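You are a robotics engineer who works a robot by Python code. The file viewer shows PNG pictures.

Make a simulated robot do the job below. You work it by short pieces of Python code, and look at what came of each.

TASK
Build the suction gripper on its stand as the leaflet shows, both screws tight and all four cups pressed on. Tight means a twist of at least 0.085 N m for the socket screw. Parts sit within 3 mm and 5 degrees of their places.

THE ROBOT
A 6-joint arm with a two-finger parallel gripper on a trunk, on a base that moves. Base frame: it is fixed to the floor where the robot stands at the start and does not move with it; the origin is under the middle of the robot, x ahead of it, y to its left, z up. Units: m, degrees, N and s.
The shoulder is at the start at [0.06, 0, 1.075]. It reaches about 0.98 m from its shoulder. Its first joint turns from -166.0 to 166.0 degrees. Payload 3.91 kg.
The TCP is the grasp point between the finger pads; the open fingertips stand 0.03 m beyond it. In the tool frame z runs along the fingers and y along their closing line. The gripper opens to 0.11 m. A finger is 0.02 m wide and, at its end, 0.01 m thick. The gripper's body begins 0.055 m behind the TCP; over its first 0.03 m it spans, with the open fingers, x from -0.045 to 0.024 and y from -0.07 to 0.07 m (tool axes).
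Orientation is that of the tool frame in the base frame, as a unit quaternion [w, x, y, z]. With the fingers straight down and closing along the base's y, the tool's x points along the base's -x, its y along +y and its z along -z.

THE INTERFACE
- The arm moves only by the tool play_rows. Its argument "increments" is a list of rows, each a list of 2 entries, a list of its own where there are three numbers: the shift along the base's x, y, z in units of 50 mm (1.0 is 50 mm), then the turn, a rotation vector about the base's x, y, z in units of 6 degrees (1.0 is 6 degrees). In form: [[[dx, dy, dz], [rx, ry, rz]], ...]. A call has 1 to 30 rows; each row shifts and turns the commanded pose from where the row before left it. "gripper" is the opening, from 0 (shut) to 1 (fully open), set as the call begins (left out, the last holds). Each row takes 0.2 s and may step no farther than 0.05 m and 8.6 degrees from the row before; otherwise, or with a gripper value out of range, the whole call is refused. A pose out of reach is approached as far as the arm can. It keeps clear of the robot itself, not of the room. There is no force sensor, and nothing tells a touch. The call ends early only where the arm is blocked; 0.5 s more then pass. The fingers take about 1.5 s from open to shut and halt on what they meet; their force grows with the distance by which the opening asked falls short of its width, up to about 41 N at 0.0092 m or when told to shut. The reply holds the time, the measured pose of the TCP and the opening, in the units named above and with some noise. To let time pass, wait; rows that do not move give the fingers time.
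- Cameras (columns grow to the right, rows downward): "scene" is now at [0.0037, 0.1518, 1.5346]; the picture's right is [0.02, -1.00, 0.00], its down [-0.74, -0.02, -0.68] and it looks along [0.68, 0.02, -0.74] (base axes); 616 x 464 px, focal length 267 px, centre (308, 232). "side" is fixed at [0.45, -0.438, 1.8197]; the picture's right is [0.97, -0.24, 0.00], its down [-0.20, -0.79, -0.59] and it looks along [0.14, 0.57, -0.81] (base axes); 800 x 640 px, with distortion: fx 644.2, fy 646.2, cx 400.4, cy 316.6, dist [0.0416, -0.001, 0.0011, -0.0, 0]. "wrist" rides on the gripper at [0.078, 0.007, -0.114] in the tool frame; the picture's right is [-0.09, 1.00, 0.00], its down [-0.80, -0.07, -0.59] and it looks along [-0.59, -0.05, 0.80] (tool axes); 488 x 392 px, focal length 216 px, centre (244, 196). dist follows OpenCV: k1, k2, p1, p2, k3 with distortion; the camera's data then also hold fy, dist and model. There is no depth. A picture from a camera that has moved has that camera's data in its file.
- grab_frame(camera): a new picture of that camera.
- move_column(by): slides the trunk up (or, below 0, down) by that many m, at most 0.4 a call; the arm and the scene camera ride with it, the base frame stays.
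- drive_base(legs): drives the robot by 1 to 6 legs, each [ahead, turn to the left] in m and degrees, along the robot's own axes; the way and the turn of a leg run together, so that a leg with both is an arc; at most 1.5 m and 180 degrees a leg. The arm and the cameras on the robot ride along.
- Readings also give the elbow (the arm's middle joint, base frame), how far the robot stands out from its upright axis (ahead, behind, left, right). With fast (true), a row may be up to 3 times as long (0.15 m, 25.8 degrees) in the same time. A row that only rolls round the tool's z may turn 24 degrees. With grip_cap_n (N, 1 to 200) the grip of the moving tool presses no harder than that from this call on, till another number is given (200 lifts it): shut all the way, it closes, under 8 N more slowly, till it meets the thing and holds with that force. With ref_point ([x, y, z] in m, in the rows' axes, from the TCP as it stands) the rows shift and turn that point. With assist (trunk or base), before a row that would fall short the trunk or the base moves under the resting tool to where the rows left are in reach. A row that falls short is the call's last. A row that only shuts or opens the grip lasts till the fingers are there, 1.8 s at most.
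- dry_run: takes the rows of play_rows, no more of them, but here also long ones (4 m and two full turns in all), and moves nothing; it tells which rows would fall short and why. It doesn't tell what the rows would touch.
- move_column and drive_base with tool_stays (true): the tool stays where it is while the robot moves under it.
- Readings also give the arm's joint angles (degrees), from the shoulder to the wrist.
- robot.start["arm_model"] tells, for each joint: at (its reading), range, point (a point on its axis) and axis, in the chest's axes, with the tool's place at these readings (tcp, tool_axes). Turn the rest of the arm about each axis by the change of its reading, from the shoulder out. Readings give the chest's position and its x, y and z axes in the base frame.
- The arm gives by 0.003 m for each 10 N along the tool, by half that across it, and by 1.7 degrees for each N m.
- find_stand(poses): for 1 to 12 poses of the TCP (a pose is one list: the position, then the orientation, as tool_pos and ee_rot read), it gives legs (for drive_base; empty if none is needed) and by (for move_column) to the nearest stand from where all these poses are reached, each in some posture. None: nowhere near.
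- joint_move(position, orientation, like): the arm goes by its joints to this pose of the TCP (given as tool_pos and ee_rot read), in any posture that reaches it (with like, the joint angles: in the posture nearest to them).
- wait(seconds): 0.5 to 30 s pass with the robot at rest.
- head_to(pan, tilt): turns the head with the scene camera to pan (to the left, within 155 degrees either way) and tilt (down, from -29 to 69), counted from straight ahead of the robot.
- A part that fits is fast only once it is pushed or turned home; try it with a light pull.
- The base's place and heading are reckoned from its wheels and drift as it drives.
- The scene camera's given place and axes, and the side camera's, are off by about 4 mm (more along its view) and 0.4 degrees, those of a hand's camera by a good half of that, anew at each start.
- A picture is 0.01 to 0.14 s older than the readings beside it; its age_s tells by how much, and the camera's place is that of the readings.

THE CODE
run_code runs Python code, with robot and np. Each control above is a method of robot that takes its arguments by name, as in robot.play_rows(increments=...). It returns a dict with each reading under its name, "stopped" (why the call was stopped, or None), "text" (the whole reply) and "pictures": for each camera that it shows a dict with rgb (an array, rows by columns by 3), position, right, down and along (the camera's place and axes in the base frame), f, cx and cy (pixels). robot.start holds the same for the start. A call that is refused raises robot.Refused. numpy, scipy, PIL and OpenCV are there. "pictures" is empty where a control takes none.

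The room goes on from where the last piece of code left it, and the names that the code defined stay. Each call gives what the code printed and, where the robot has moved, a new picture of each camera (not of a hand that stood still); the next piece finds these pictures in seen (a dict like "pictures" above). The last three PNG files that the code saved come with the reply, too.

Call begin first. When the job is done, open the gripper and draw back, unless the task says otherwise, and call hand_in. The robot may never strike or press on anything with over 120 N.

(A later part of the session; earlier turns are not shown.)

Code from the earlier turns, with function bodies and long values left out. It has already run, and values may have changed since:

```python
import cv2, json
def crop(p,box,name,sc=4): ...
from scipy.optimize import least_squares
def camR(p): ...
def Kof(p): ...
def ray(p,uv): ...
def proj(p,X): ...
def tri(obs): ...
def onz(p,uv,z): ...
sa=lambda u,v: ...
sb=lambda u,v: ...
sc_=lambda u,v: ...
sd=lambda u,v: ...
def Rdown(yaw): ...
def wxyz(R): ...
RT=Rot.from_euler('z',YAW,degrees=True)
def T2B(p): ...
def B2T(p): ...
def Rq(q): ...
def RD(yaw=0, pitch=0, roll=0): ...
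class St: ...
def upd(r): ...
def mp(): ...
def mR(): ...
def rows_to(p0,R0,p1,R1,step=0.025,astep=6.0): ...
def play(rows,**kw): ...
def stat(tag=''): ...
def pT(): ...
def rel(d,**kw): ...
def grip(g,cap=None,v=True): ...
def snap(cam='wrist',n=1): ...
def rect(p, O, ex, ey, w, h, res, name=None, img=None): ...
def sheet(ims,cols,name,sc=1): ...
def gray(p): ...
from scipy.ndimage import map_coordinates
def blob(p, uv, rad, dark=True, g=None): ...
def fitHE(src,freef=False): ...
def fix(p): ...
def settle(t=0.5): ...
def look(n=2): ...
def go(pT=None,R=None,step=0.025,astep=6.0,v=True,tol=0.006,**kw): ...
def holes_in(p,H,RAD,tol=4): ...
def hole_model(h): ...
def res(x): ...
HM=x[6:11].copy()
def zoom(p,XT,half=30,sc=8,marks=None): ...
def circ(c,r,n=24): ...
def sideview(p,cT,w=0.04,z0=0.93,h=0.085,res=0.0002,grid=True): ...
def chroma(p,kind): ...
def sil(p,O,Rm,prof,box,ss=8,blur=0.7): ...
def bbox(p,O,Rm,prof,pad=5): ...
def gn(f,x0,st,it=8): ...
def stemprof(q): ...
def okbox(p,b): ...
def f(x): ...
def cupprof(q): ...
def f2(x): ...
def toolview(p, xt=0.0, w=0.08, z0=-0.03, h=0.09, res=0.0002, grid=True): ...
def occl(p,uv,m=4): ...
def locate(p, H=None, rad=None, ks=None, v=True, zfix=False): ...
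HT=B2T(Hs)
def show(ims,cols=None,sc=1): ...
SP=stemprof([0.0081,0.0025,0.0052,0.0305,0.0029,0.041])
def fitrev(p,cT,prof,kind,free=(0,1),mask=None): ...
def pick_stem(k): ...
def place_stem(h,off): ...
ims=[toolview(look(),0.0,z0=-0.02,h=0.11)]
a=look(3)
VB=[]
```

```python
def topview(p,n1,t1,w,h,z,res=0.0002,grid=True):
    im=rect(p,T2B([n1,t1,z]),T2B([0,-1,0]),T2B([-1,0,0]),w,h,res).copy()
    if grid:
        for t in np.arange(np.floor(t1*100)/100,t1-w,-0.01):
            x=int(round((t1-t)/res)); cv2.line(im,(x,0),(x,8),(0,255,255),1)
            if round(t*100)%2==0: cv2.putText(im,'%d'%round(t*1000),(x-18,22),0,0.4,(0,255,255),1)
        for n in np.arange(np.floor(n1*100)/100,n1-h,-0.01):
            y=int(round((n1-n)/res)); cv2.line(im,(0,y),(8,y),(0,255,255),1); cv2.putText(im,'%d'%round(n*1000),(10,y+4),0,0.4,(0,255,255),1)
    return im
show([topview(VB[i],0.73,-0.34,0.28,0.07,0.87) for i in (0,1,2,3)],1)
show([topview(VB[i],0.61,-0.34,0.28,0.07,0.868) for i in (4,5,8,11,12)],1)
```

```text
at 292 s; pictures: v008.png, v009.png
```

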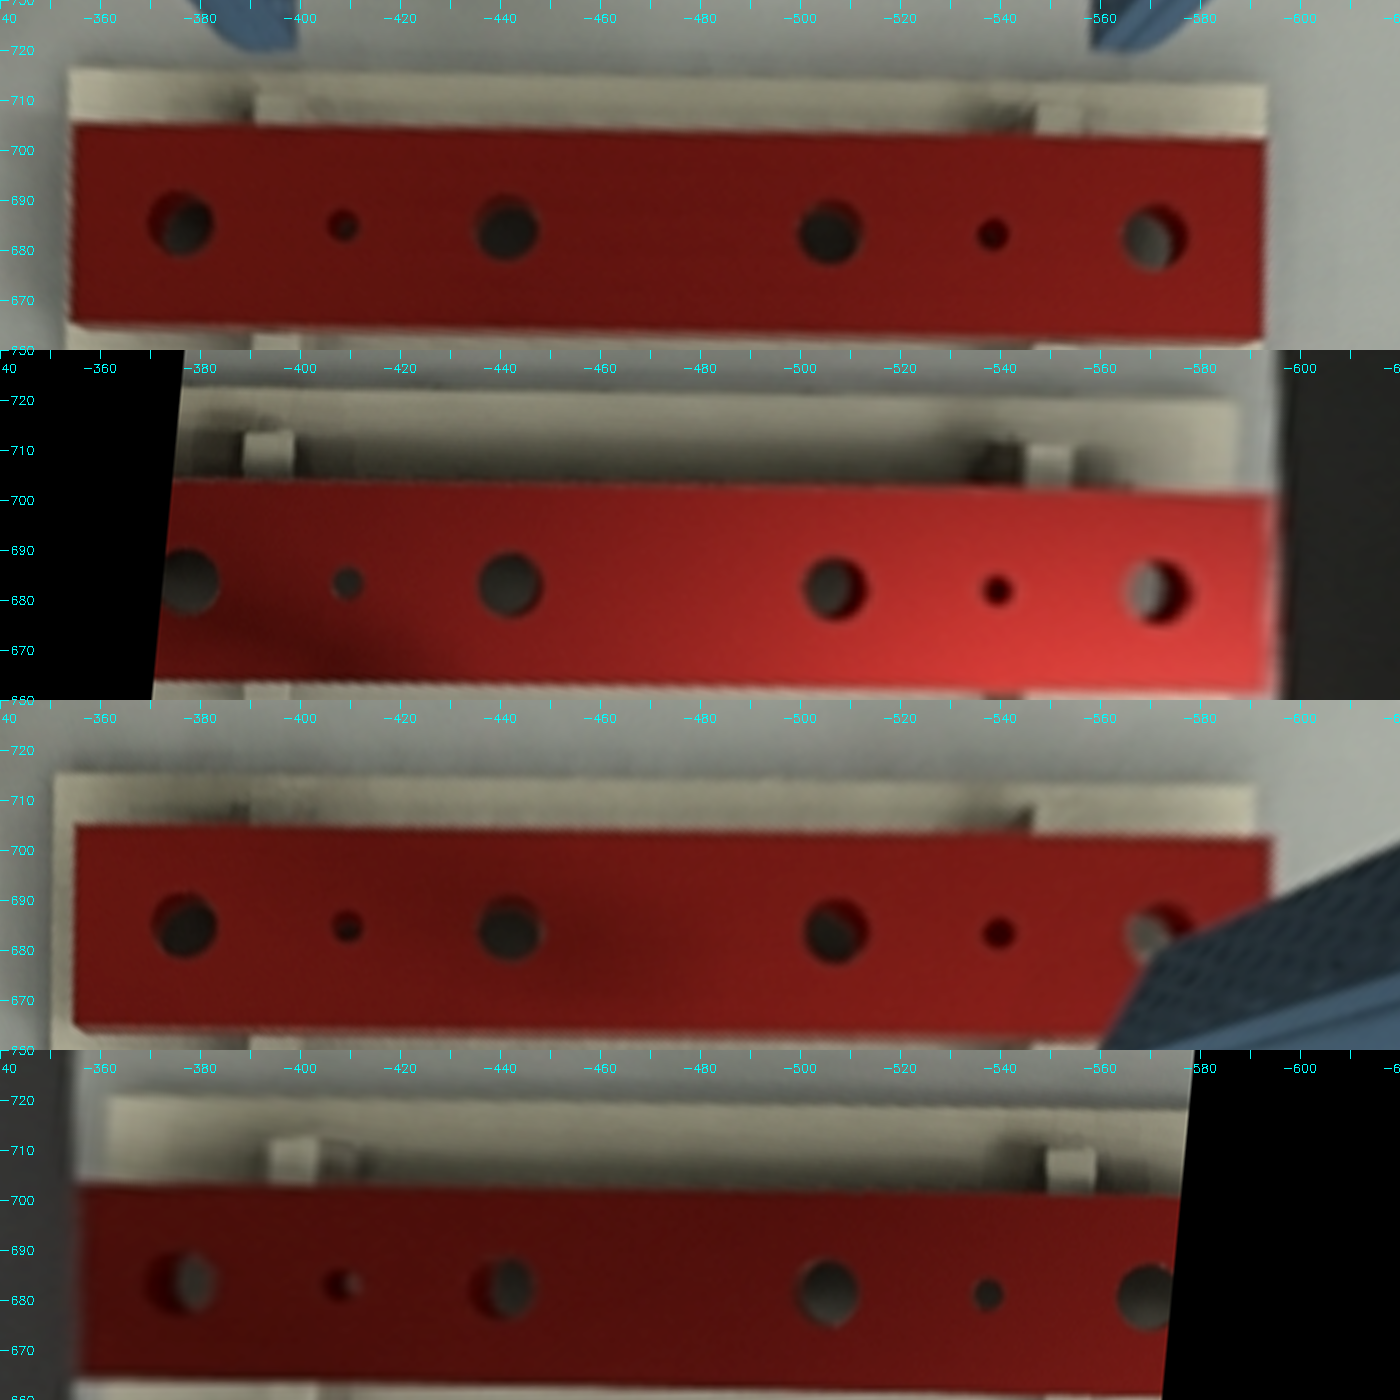

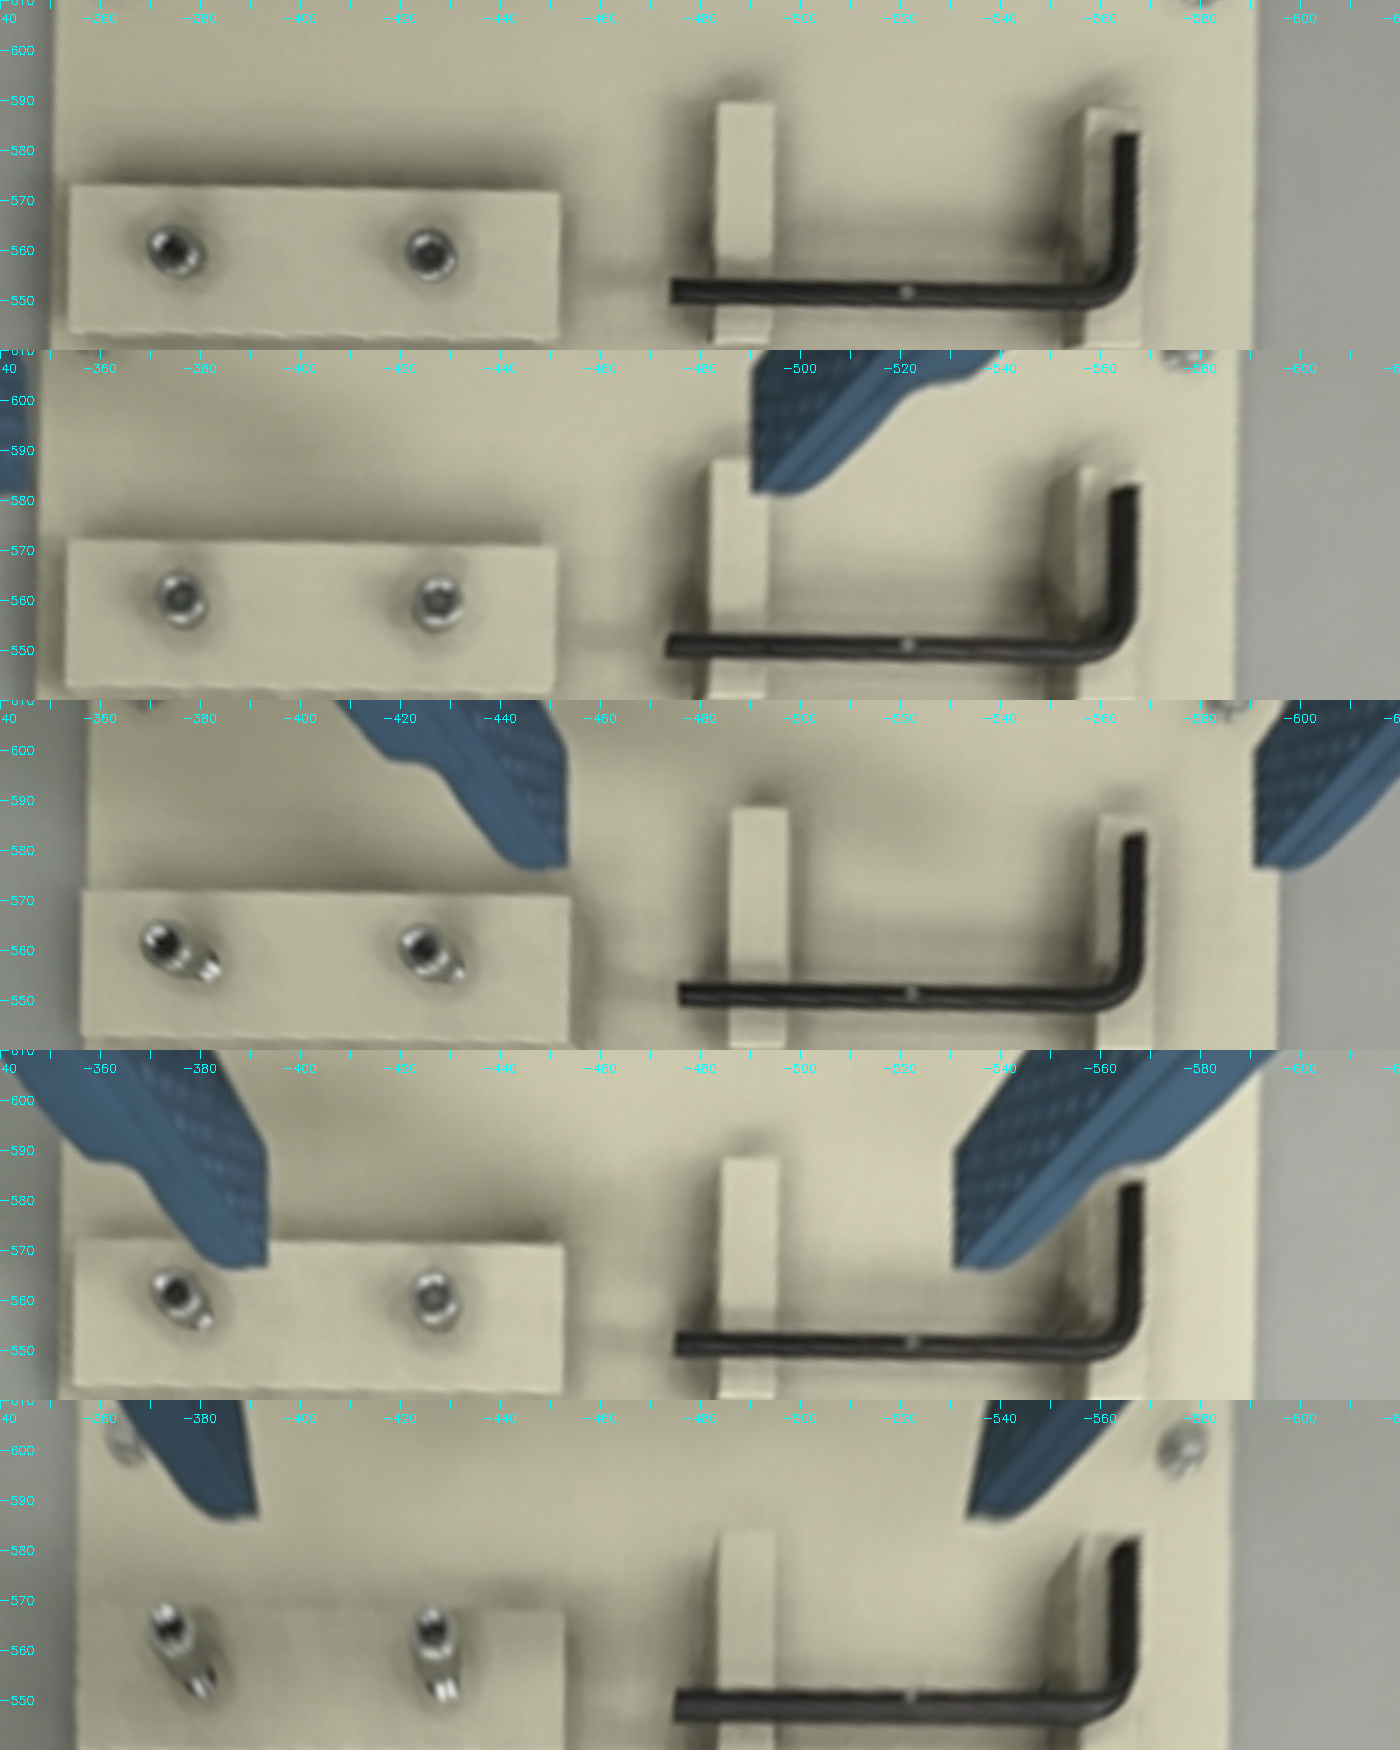

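```python
RADB=[0.0065,0.003,0.0065,0.0065,0.003,0.0065]
def redg(p):
    im=p['img']; return cv2.GaussianBlur((im[...,0]-im[...,1]*0.5-im[...,2]*0.5).astype(np.float32),(0,0),0.3)
def ringfit(p,C,r,g,search=0.0015,Rm=None):
    # edge points round a circle of radius r about C (in its plane), by the steepest change; robust circle fit
    Rm=RT.as_matrix() if Rm is None else Rm
    rr=np.arange(max(r-search,0.0005),r+search,0.00005); pts=[];w=[]
    for a in np.linspace(0,2*np.pi,48,endpoint=False):
        d=np.array([np.cos(a),np.sin(a),0]); uv=proj(p,C+np.outer(rr,Rm@d))-0.5
        v=map_coordinates(g,[uv[:,1],uv[:,0]],order=3,prefilter=False); dv=np.gradient(v); k=np.argmax(dv)
        if 0<k<len(rr)-1: pts.append(d[:2]*rr[k]); w.append(dv[k])
    pts=np.array(pts)
    if len(pts)<20: return None
    o=least_squares(lambda x:(np.linalg.norm(pts-x[:2],axis=1)-x[2])*1000,[0,0,r],loss='cauchy',f_scale=0.15,x_scale=0.001)
    return C+Rm@[o.x[0],o.x[1],0],o.x[2],np.median(np.abs(o.fun))
HB=np.array([0.6835,-0.4737,0.871,0.0125,0.0643])
for it in range(2):
    Hb=hole_model(HB); ob=[]
    for i in (0,1,2,3):
        p=VB[i]; g=p['img'][...,0].astype(np.float32)
        for k in range(6):
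            uv=proj(p,Hb[k])[0]
            if not(14<uv[1]<215 and 14<uv[0]<474): continue
            q=ringfit(p,Hb[k],RADB[k],g)
            if q is not None and q[2]<0.2: ob.append((p,k,proj(p,q[0])[0],q[1]))
    o=least_squares(lambda x:np.concatenate([proj(p,hole_model(x)[k])[0]-uv for p,k,uv,_ in ob]),HB,loss='soft_l1',x_scale=0.001); HB=o.x
    print(len(ob),HB,np.sqrt(np.mean(o.fun**2)),np.round([a[3]*2000 for a in ob],1))
def frontview(p,n,t1,w,z0,h,res=0.0001):
    im=rect(p,T2B([n,t1,z0]),T2B([0,-1,0]),np.array([0,0,-1.]),w,h,res).copy()
    for z in np.arange(np.ceil((z0-h)*200)/200,z0,0.005):
        y=int(round((z0-z)/res)); cv2.line(im,(0,y),(12,y),(0,255,255),1); cv2.putText(im,'%d'%round(z*1000),(14,y+4),0,0.4,(0,255,255),1)
    return im
show([frontview(VB[i],HB[0]-0.02+0.001,-0.37,0.07,0.885,0.04) for i in (12,4)]+[frontview(VB[i],0.559,-0.365,0.07,0.885,0.04) for i in (12,11)],2)
```

```text
22 [ 0.6829 -0.4736  0.873   0.0128  0.0641] 0.3028406539167195 [12.9  6.  12.8 12.7  5.9 12.7  6.  12.9 12.4  5.2 12.  13.   6.  12.8 12.7  5.8 13.1 12.   6.3 12.5 12.9  5.7]
22 [ 0.6829 -0.4736  0.8731  0.0127  0.0641] 0.3295069088324901 [12.8  6.  12.7 12.6  5.9 12.5  5.9 12.7 12.3  5.  11.8 12.8  5.9 12.7 12.6  5.7 12.4 11.8  5.8 12.5 12.6  5.6]
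at 292 s; pictures: v010.png
```

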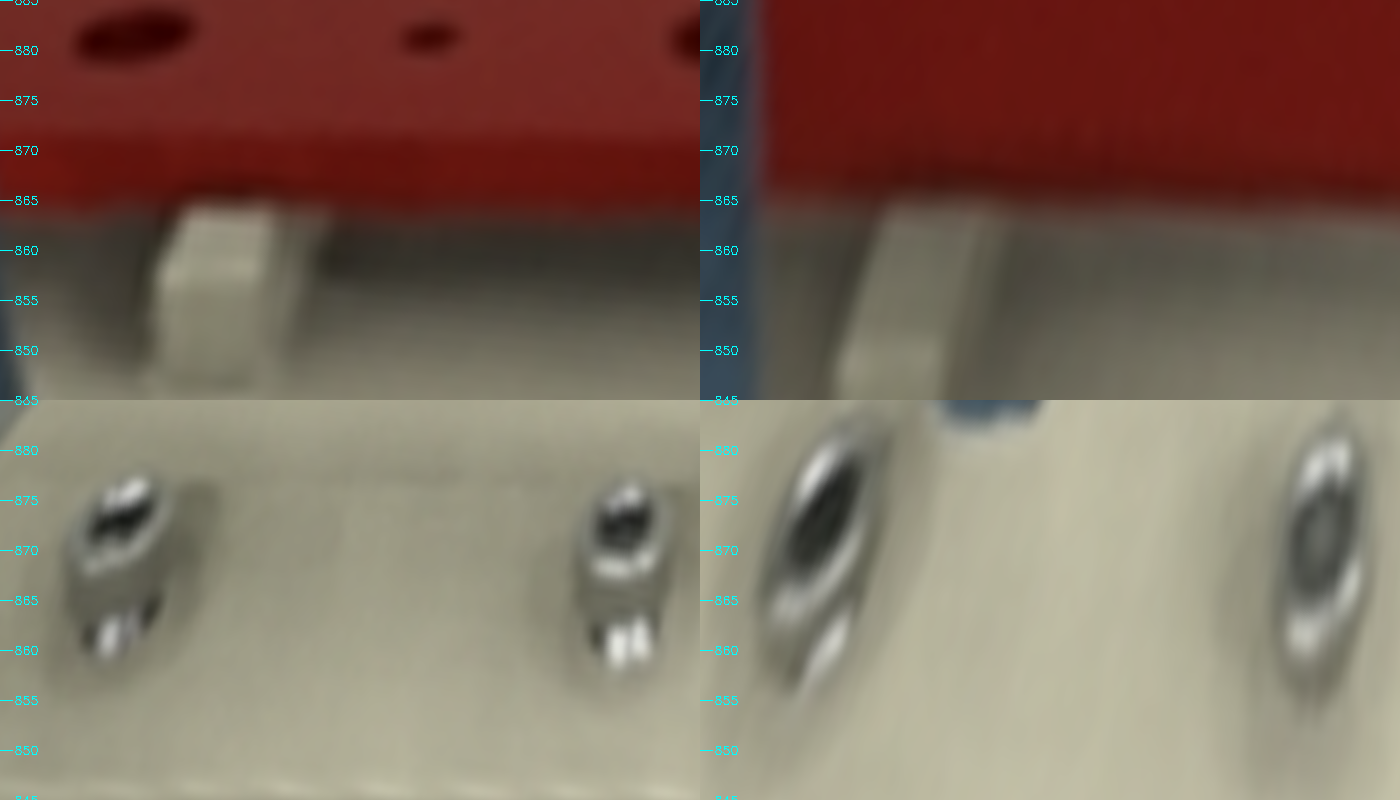

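```python
go([0.57,-0.46,0.97],RD(),v=False)
RB=RD(-90.73)
go([HB[0],HB[1],0.96],RB,astep=8); grip(0.06)
go([HB[0],HB[1],0.91],step=0.015,v=False)
go([HB[0],HB[1],0.8955],step=0.005)
def barfit(p,HB,ks,free=(0,1,3),v=True):
    HB=HB.copy(); g=p['img'][...,0].astype(np.float32)
    for it in range(2):
        Hb=hole_model(HB); ob=[]
        for k in ks:
            uv=proj(p,Hb[k])[0]
            if not(10<uv[1]<219 and 14<uv[0]<474): continue
            q=ringfit(p,Hb[k],RADB[k]-0.0001,g,search=0.002 if it==0 else 0.001)
            if q is not None and q[2]<0.3: ob.append((k,proj(p,q[0])[0],q[1]))
        def f(x):
            h=HB.copy(); h[list(free)]=x
            return np.concatenate([proj(p,hole_model(h)[k])[0]-uv for k,uv,_ in ob])
        o=least_squares(f,HB[list(free)],loss='soft_l1',x_scale=0.001); HB[list(free)]=o.x
    if v: print('bar',HB,[(a[0],round(a[2]*2000,1)) for a in ob],np.round(o.fun,2))
    return HB
a=look(3); hb=barfit(a,HB,range(6)); barfit(a,HB,range(6),(0,1,2,3))
show([topview(a,0.73,-0.34,0.28,0.09,0.873)])
```

```text
T [ 0.6846 -0.472   0.9625] err mm [1.7 1.6 2.5] deg [ 0.32 -0.06 -0.4 ] gap 0.1099 j [32.3, 43.9, 0.0, 79.0, 0.3, 57.2, 58.1] chest z 1.0754
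grip T [ 0.6845 -0.4722  0.962 ] err mm [1.7 1.4 2. ] deg [0.1  0.06 0.17] gap 0.062 j [32.3, 44.0, 0.0, 79.0, 0.3, 57.2, 57.6] chest z 1.0753
 T [ 0.6841 -0.4711  0.8974] err mm [1.2 2.6 1.9] deg [0.25 0.03 0.17] gap 0.0599 j [32.3, 49.0, 0.0, 80.5, 0.3, 50.7, 57.6] chest z 1.0754
bar [ 0.6823 -0.4746  0.8731  0.0176  0.0641] [(1, np.float64(6.1)), (2, np.float64(12.8)), (3, np.float64(12.5))] [-0.07 -0.43  0.07  0.19  0.02  0.68]
bar [ 0.6822 -0.4749  0.8717  0.0172  0.0641] [(1, np.float64(6.1)), (2, np.float64(12.9)), (3, np.float64(12.6))] [-0.03 -0.01  0.06  0.03 -0.03 -0.02]
at 302 s; pictures: scene, wrist, side, v011.png
```

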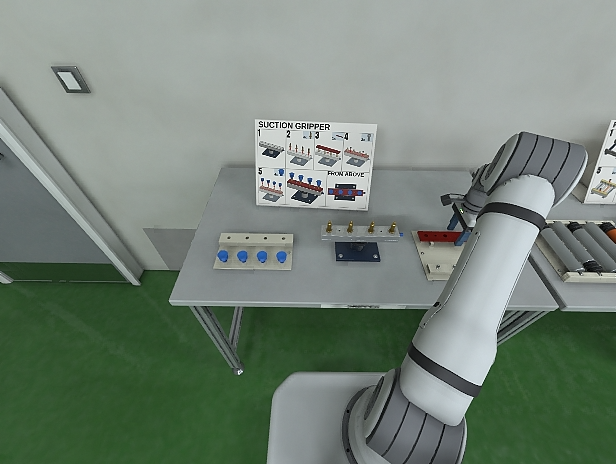

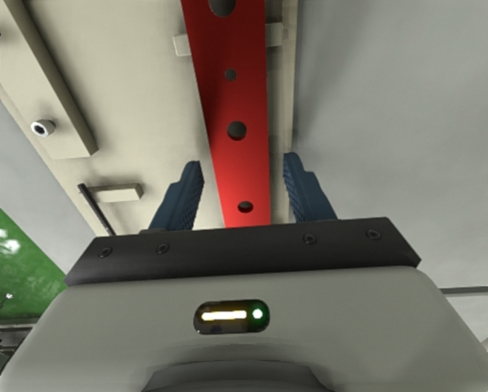

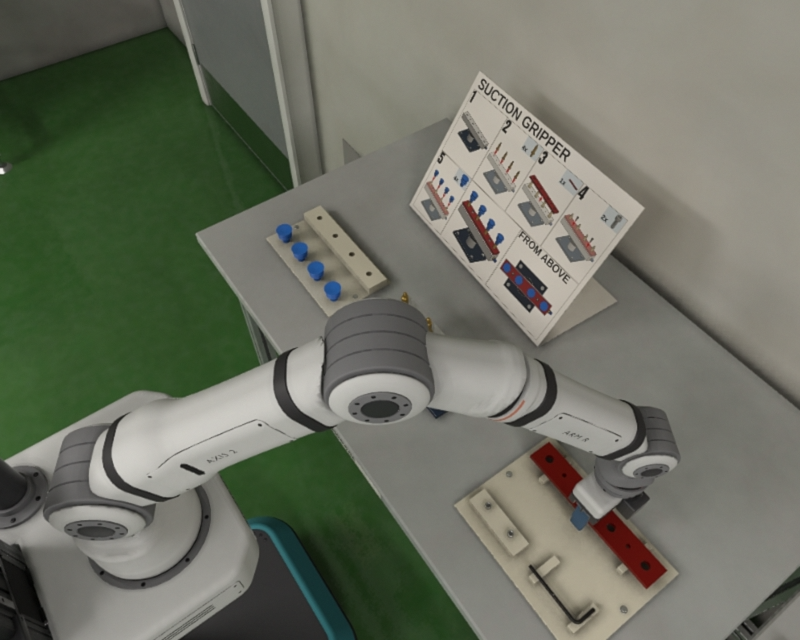

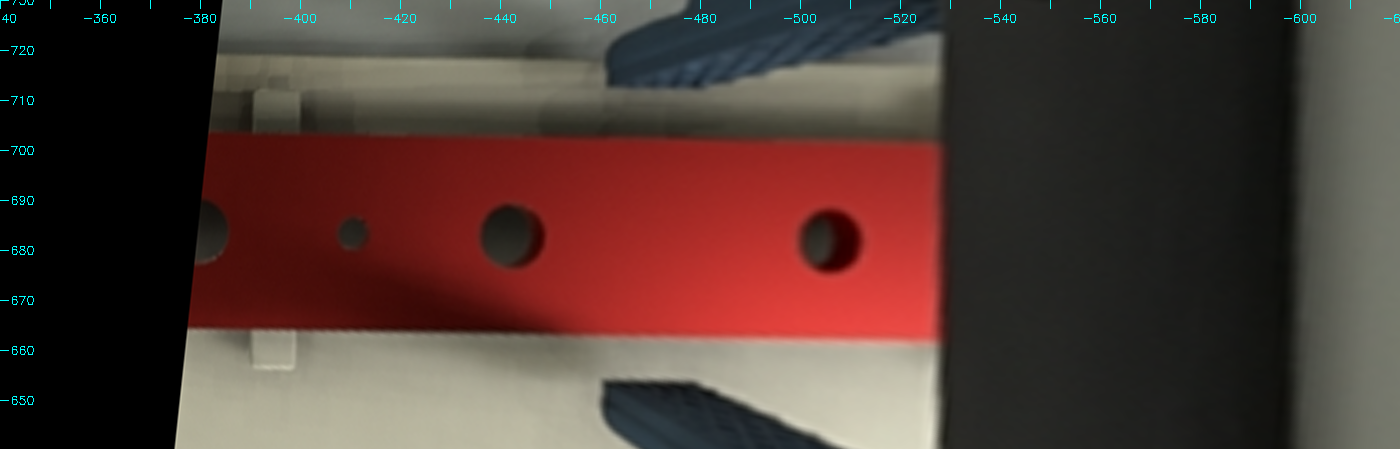

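```python
rel([-0.0005,-0.0009,-0.0008])
grip(0.0,cap=200); settle(1.0)
a=look(3); hb=barfit(a,HB,range(6),(0,1,2,3)); print((hb[:3]-pT())*1000)
rel([0,0,0.02],step=0.004); rel([0,0,0.04],step=0.01)
a=look(3); h0=hb.copy(); h0[2]+=0.06; hb2=barfit(a,h0,range(6),(0,1,2,3)); print((hb2[:3]-pT())*1000)
show([topview(a,0.73,-0.34,0.28,0.09,hb2[2])])
```

```text
T [ 0.6834 -0.4741  0.8955] err mm [1.  0.4 0.8] deg [0.25 0.03 0.17] gap 0.0599 j [32.5, 49.1, 0.0, 80.5, 0.3, 50.5, 57.4] chest z 1.0753
grip T [ 0.683  -0.474   0.8956] err mm [0.6 0.6 0.9] deg [0.35 0.1  0.17] gap 0.0392 j [32.5, 49.1, 0.0, 80.5, 0.2, 50.6, 57.5] chest z 1.0753
bar [ 0.6824 -0.4743  0.8729  0.0182  0.0641] [(1, np.float64(5.5)), (2, np.float64(12.8)), (3, np.float64(12.5))] [-0.03  0.12  0.06 -0.24 -0.02  0.13]
[ -0.0078   0.2068 -21.783 ]
 T [ 0.6834 -0.4745  0.9176] err mm [1.  0.1 2.9] deg [0.35 0.1  0.17] gap 0.0392 j [32.4, 47.4, 0.0, 80.2, 0.2, 52.7, 57.5] chest z 1.0753
 T [ 0.6835 -0.4731  0.9573] err mm [1.2 1.4 2.6] deg [0.35 0.1  0.17] gap 0.0392 j [32.4, 44.4, 0.0, 79.0, 0.2, 56.8, 57.5] chest z 1.0753
bar [ 0.6824 -0.4741  0.9329  0.0168  0.0641] [(2, np.float64(13.5)), (3, np.float64(12.7))] [0. 0. 0. 0.]
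[  0.0128   0.4557 -21.8391]
at 309 s; pictures: scene, wrist, side, v012.png
```

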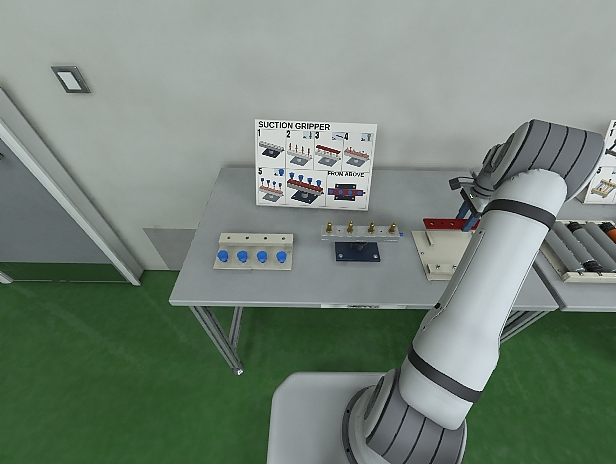

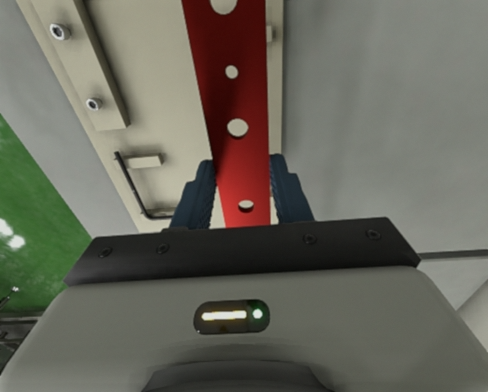

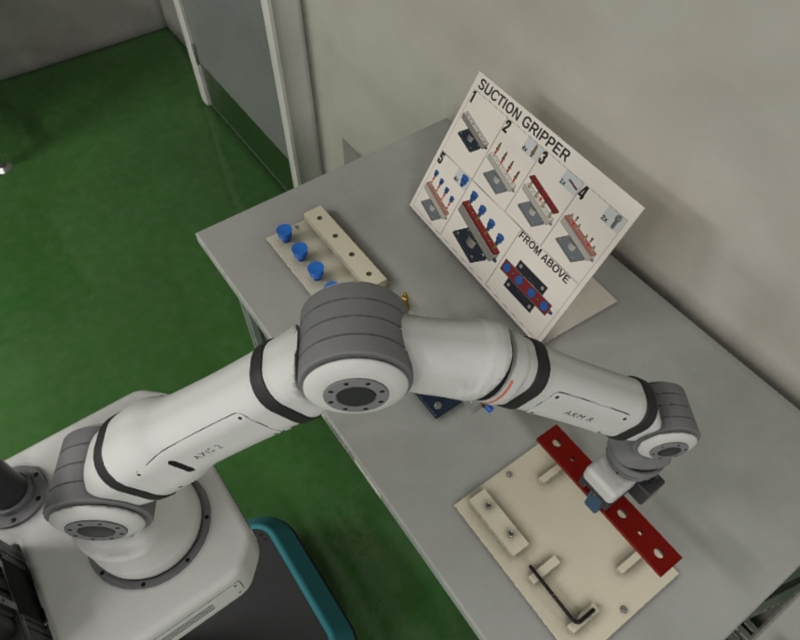

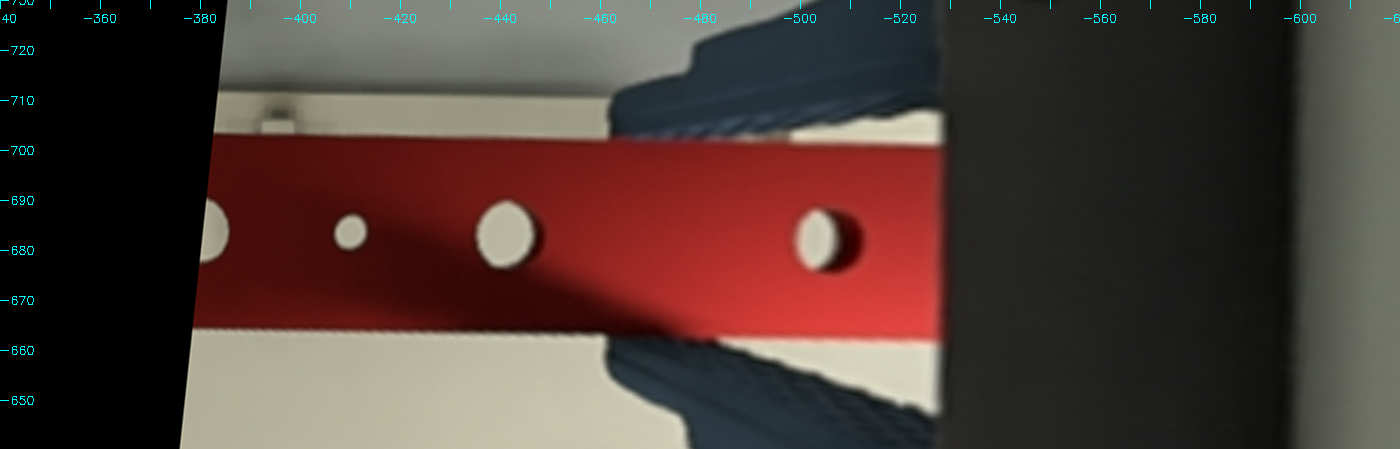

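```python
go([*pT()[:2],1.06],v=False)
go([HM[0]+0.045,HM[1],1.06],step=0.025,v=False)
go([HM[0]+0.045,HM[1],1.02],step=0.01)
a=look(3)
res_=[]
for k in (0,2,3):
    try:
        c,e=fitrev(a,HT[k],SP,'brass'); print(k,c,(c-HT[k])*1000,e)
    except Exception as ex: print(k,ex)
locate(a,ks=(1,4))
show([topview(a,0.72,-0.02,0.22,0.10,HM[2])])
```

```text
T [ 0.6939 -0.1429  1.022 ] err mm [1. 0. 2.] deg [0.35 0.09 0.08] gap 0.0392 j [1.0, 28.0, 0.0, 97.4, 0.3, 54.7, 88.9] chest z 1.0753
0 operands could not be broadcast together with shapes (41,48) (0,48) 
2 [ 0.6488 -0.1119  0.9352] [ 0.4788 -0.9108  0.    ] 0.21326298
3 [ 0.6476 -0.1751  0.9352] [ 0.1816 -0.227   0.    ] 0.55076253
loc mm [ 0.11  1.33 -0.  ] holes [1] rms px 0.0
at 316 s; pictures: scene, wrist, side, v013.png
```

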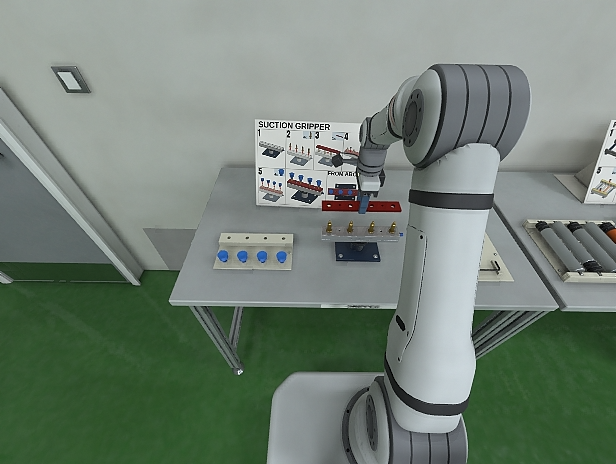

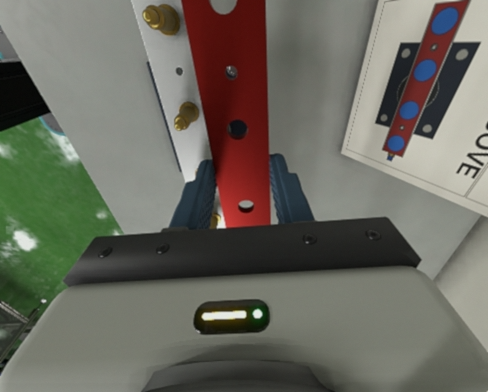

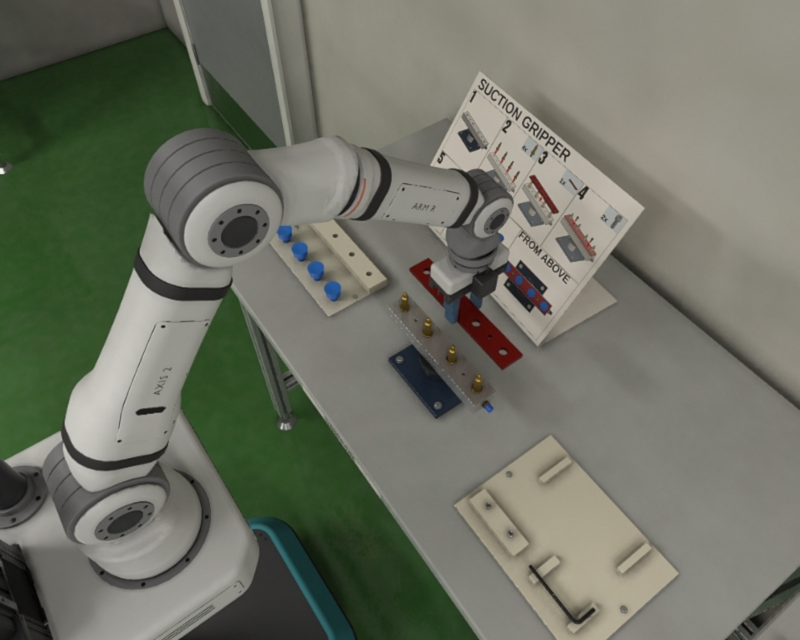

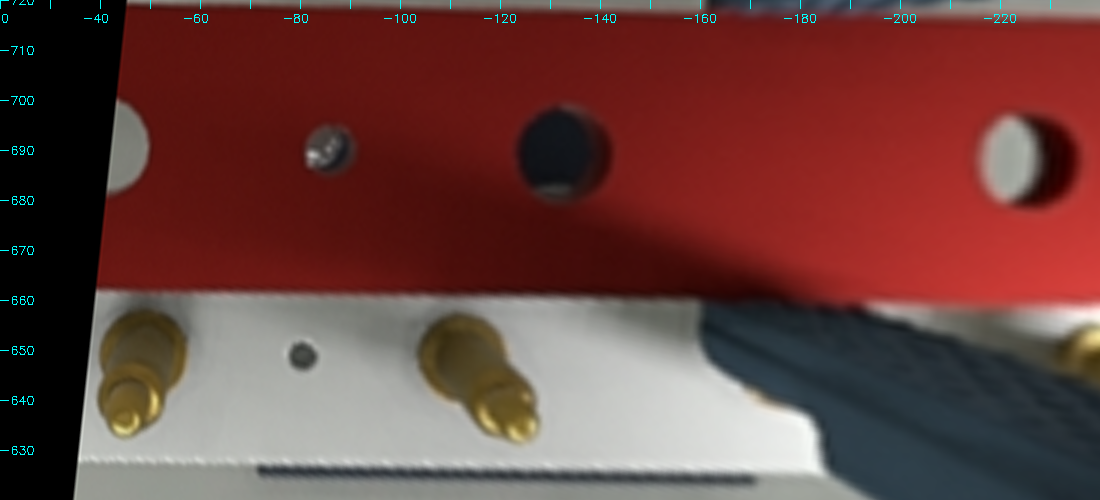

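```python
go([0.6480,-0.1443,1.02],RD(-90.65),step=0.01)
go([0.6480,-0.1443,1.009],step=0.003); a=look(3)
ims=[topview(a,0.68,-0.03,0.17,0.06,0.975,0.00012)]
go([0.6480,-0.1443,0.999],step=0.002); a=look(3)
ims.append(topview(a,0.68,-0.03,0.17,0.06,0.975,0.00012))
show(ims,1)
```

```text
T [ 0.6492 -0.1439  1.021 ] err mm [1.2 0.4 1. ] deg [ 0.35  0.1  -0.  ] gap 0.0392 j [1.3, 22.4, 0.0, 106.5, 0.3, 51.2, 88.6] chest z 1.0753
 T [ 0.6489 -0.1426  1.0092] err mm [0.9 1.7 0.2] deg [ 0.38  0.25 -0.  ] gap 0.0392 j [1.4, 23.4, 0.0, 107.1, 0.4, 49.7, 88.5] chest z 1.0753
 T [ 0.6482 -0.1443  1.0003] err mm [ 0.2 -0.   1.3] deg [ 0.35  0.1  -0.  ] gap 0.0392 j [1.4, 24.2, 0.0, 107.6, 0.3, 48.4, 88.5] chest z 1.0753
at 321 s; pictures: scene, wrist, side, v014.png
```

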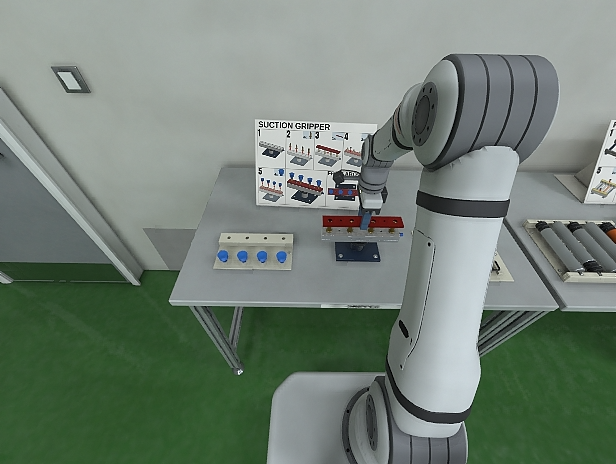

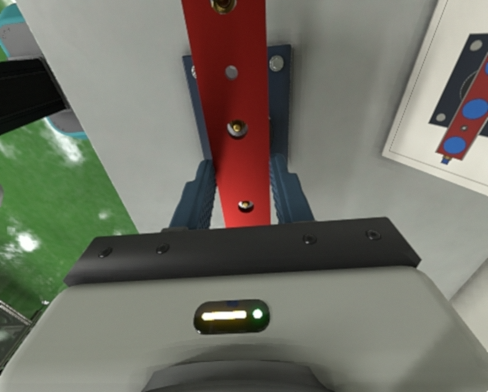

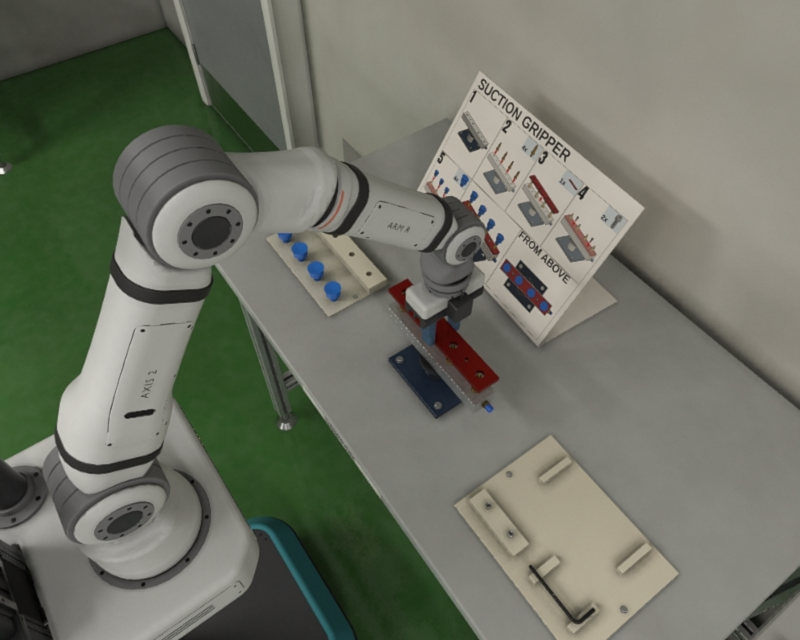

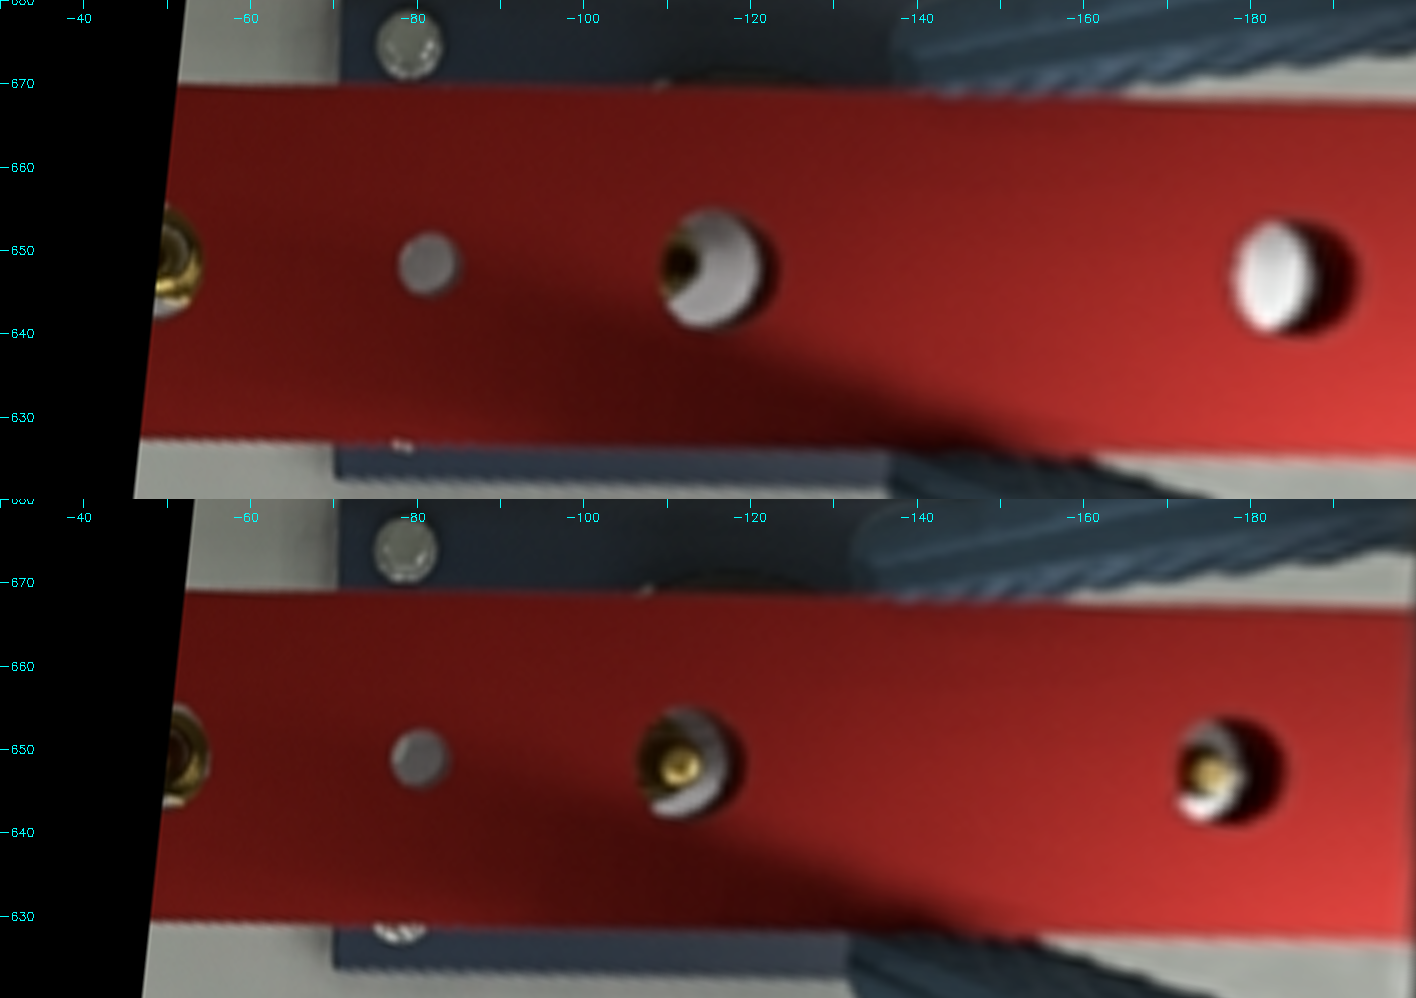

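```python
ims=[]
for z in (0.992,0.985,0.975,0.969):
    go([0.6480,-0.1443,z],step=0.0015,tol=0.004); a=look()
    ims.append(topview(a,0.675,-0.03,0.17,0.05,z-0.0218,0.00015))
show(ims,1)
```

```text
T [ 0.6504 -0.1432  0.9948] err mm [2.4 1.1 2.8] deg [0.19 0.13 0.09] gap 0.0392 j [1.3, 24.8, 0.0, 108.0, 0.4, 47.4, 88.5] chest z 1.0753
 T [ 0.649  -0.143   0.9864] err mm [1.  1.3 1.4] deg [ 0.25  0.03 -0.16] gap 0.0392 j [1.3, 25.4, 0.0, 108.4, 0.4, 46.4, 88.5] chest z 1.0753
 T [ 0.6486 -0.1435  0.9786] err mm [0.6 0.8 3.6] deg [ 0.25  0.03 -0.16] gap 0.0392 j [1.3, 26.2, 0.0, 108.7, 0.4, 45.2, 88.5] chest z 1.0753
 T [ 0.6485 -0.1443  0.97  ] err mm [ 0.5 -0.   1. ] deg [0.35 0.1  0.16] gap 0.0392 j [1.4, 26.8, 0.0, 109.1, 0.4, 44.3, 88.4] chest z 1.0753
at 328 s; pictures: scene, wrist, side, v015.png
```

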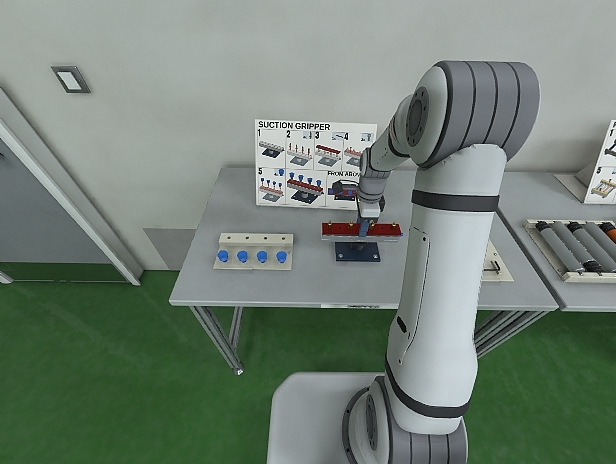

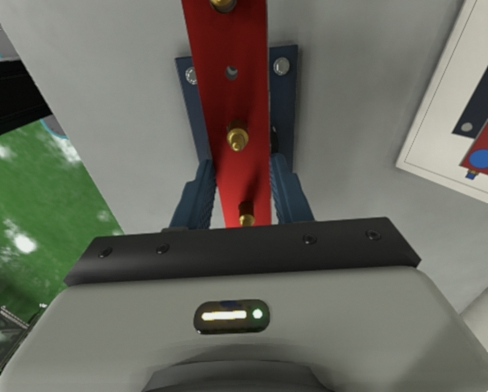

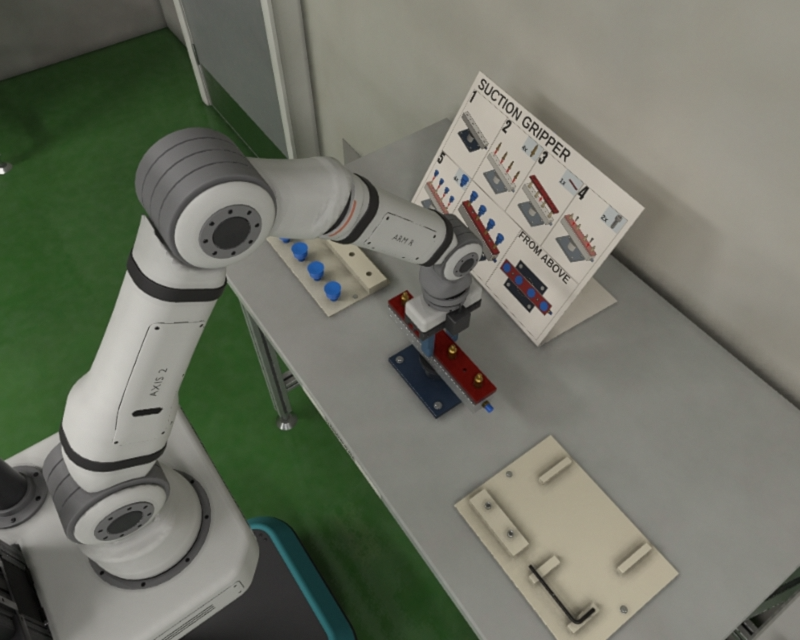

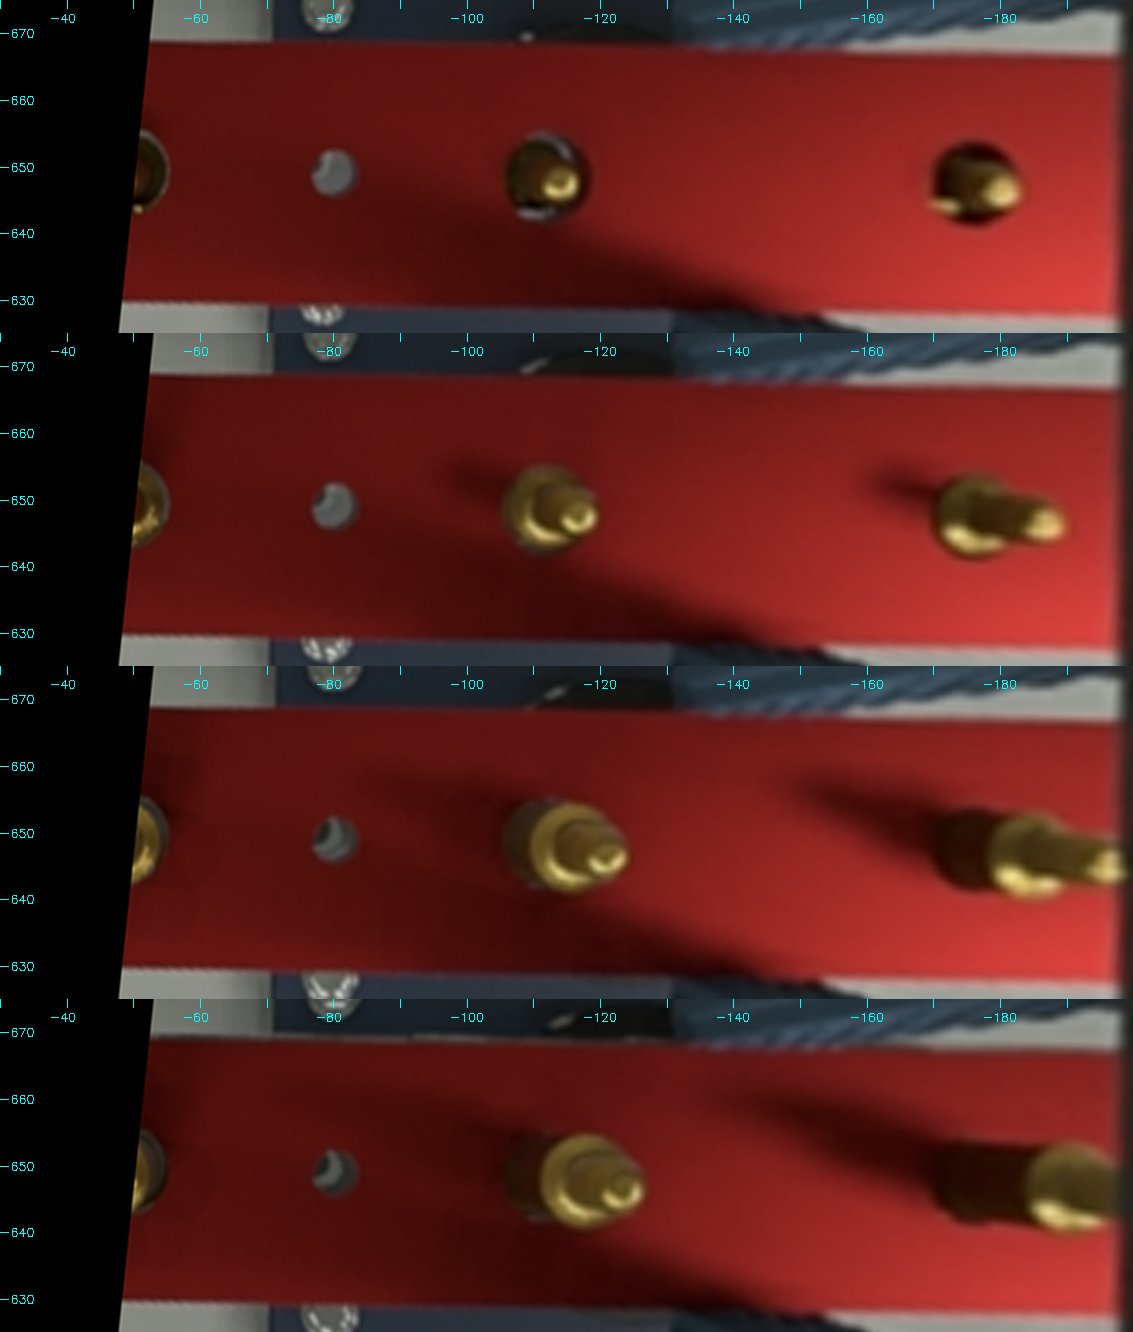

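```python
ims=[]
for z in (0.9665,0.964,0.962):
    go([0.6480,-0.1443,z],step=0.001,tol=0.008); a=look(3)
    ims.append(topview(a,0.659,-0.07,0.02,0.02,z-0.0218,0.00005))
show(ims)
```

```text
T [ 0.6498 -0.1425  0.9675] err mm [1.8 1.8 1. ] deg [ 0.32 -0.06 -0.  ] gap 0.0392 j [1.3, 27.0, 0.0, 109.1, 0.4, 44.0, 88.5] chest z 1.0753
 T [ 0.6494 -0.1425  0.967 ] err mm [1.4 1.8 3. ] deg [ 0.32 -0.06 -0.  ] gap 0.0392 j [1.3, 27.1, 0.0, 109.1, 0.4, 43.9, 88.5] chest z 1.0754
 T [ 0.6494 -0.1425  0.967 ] err mm [1.4 1.8 5. ] deg [ 0.32 -0.06 -0.  ] gap 0.0392 j [1.3, 27.1, 0.0, 109.1, 0.4, 43.9, 88.5] chest z 1.0754
at 332 s; pictures: scene, wrist, side, v016.png
```

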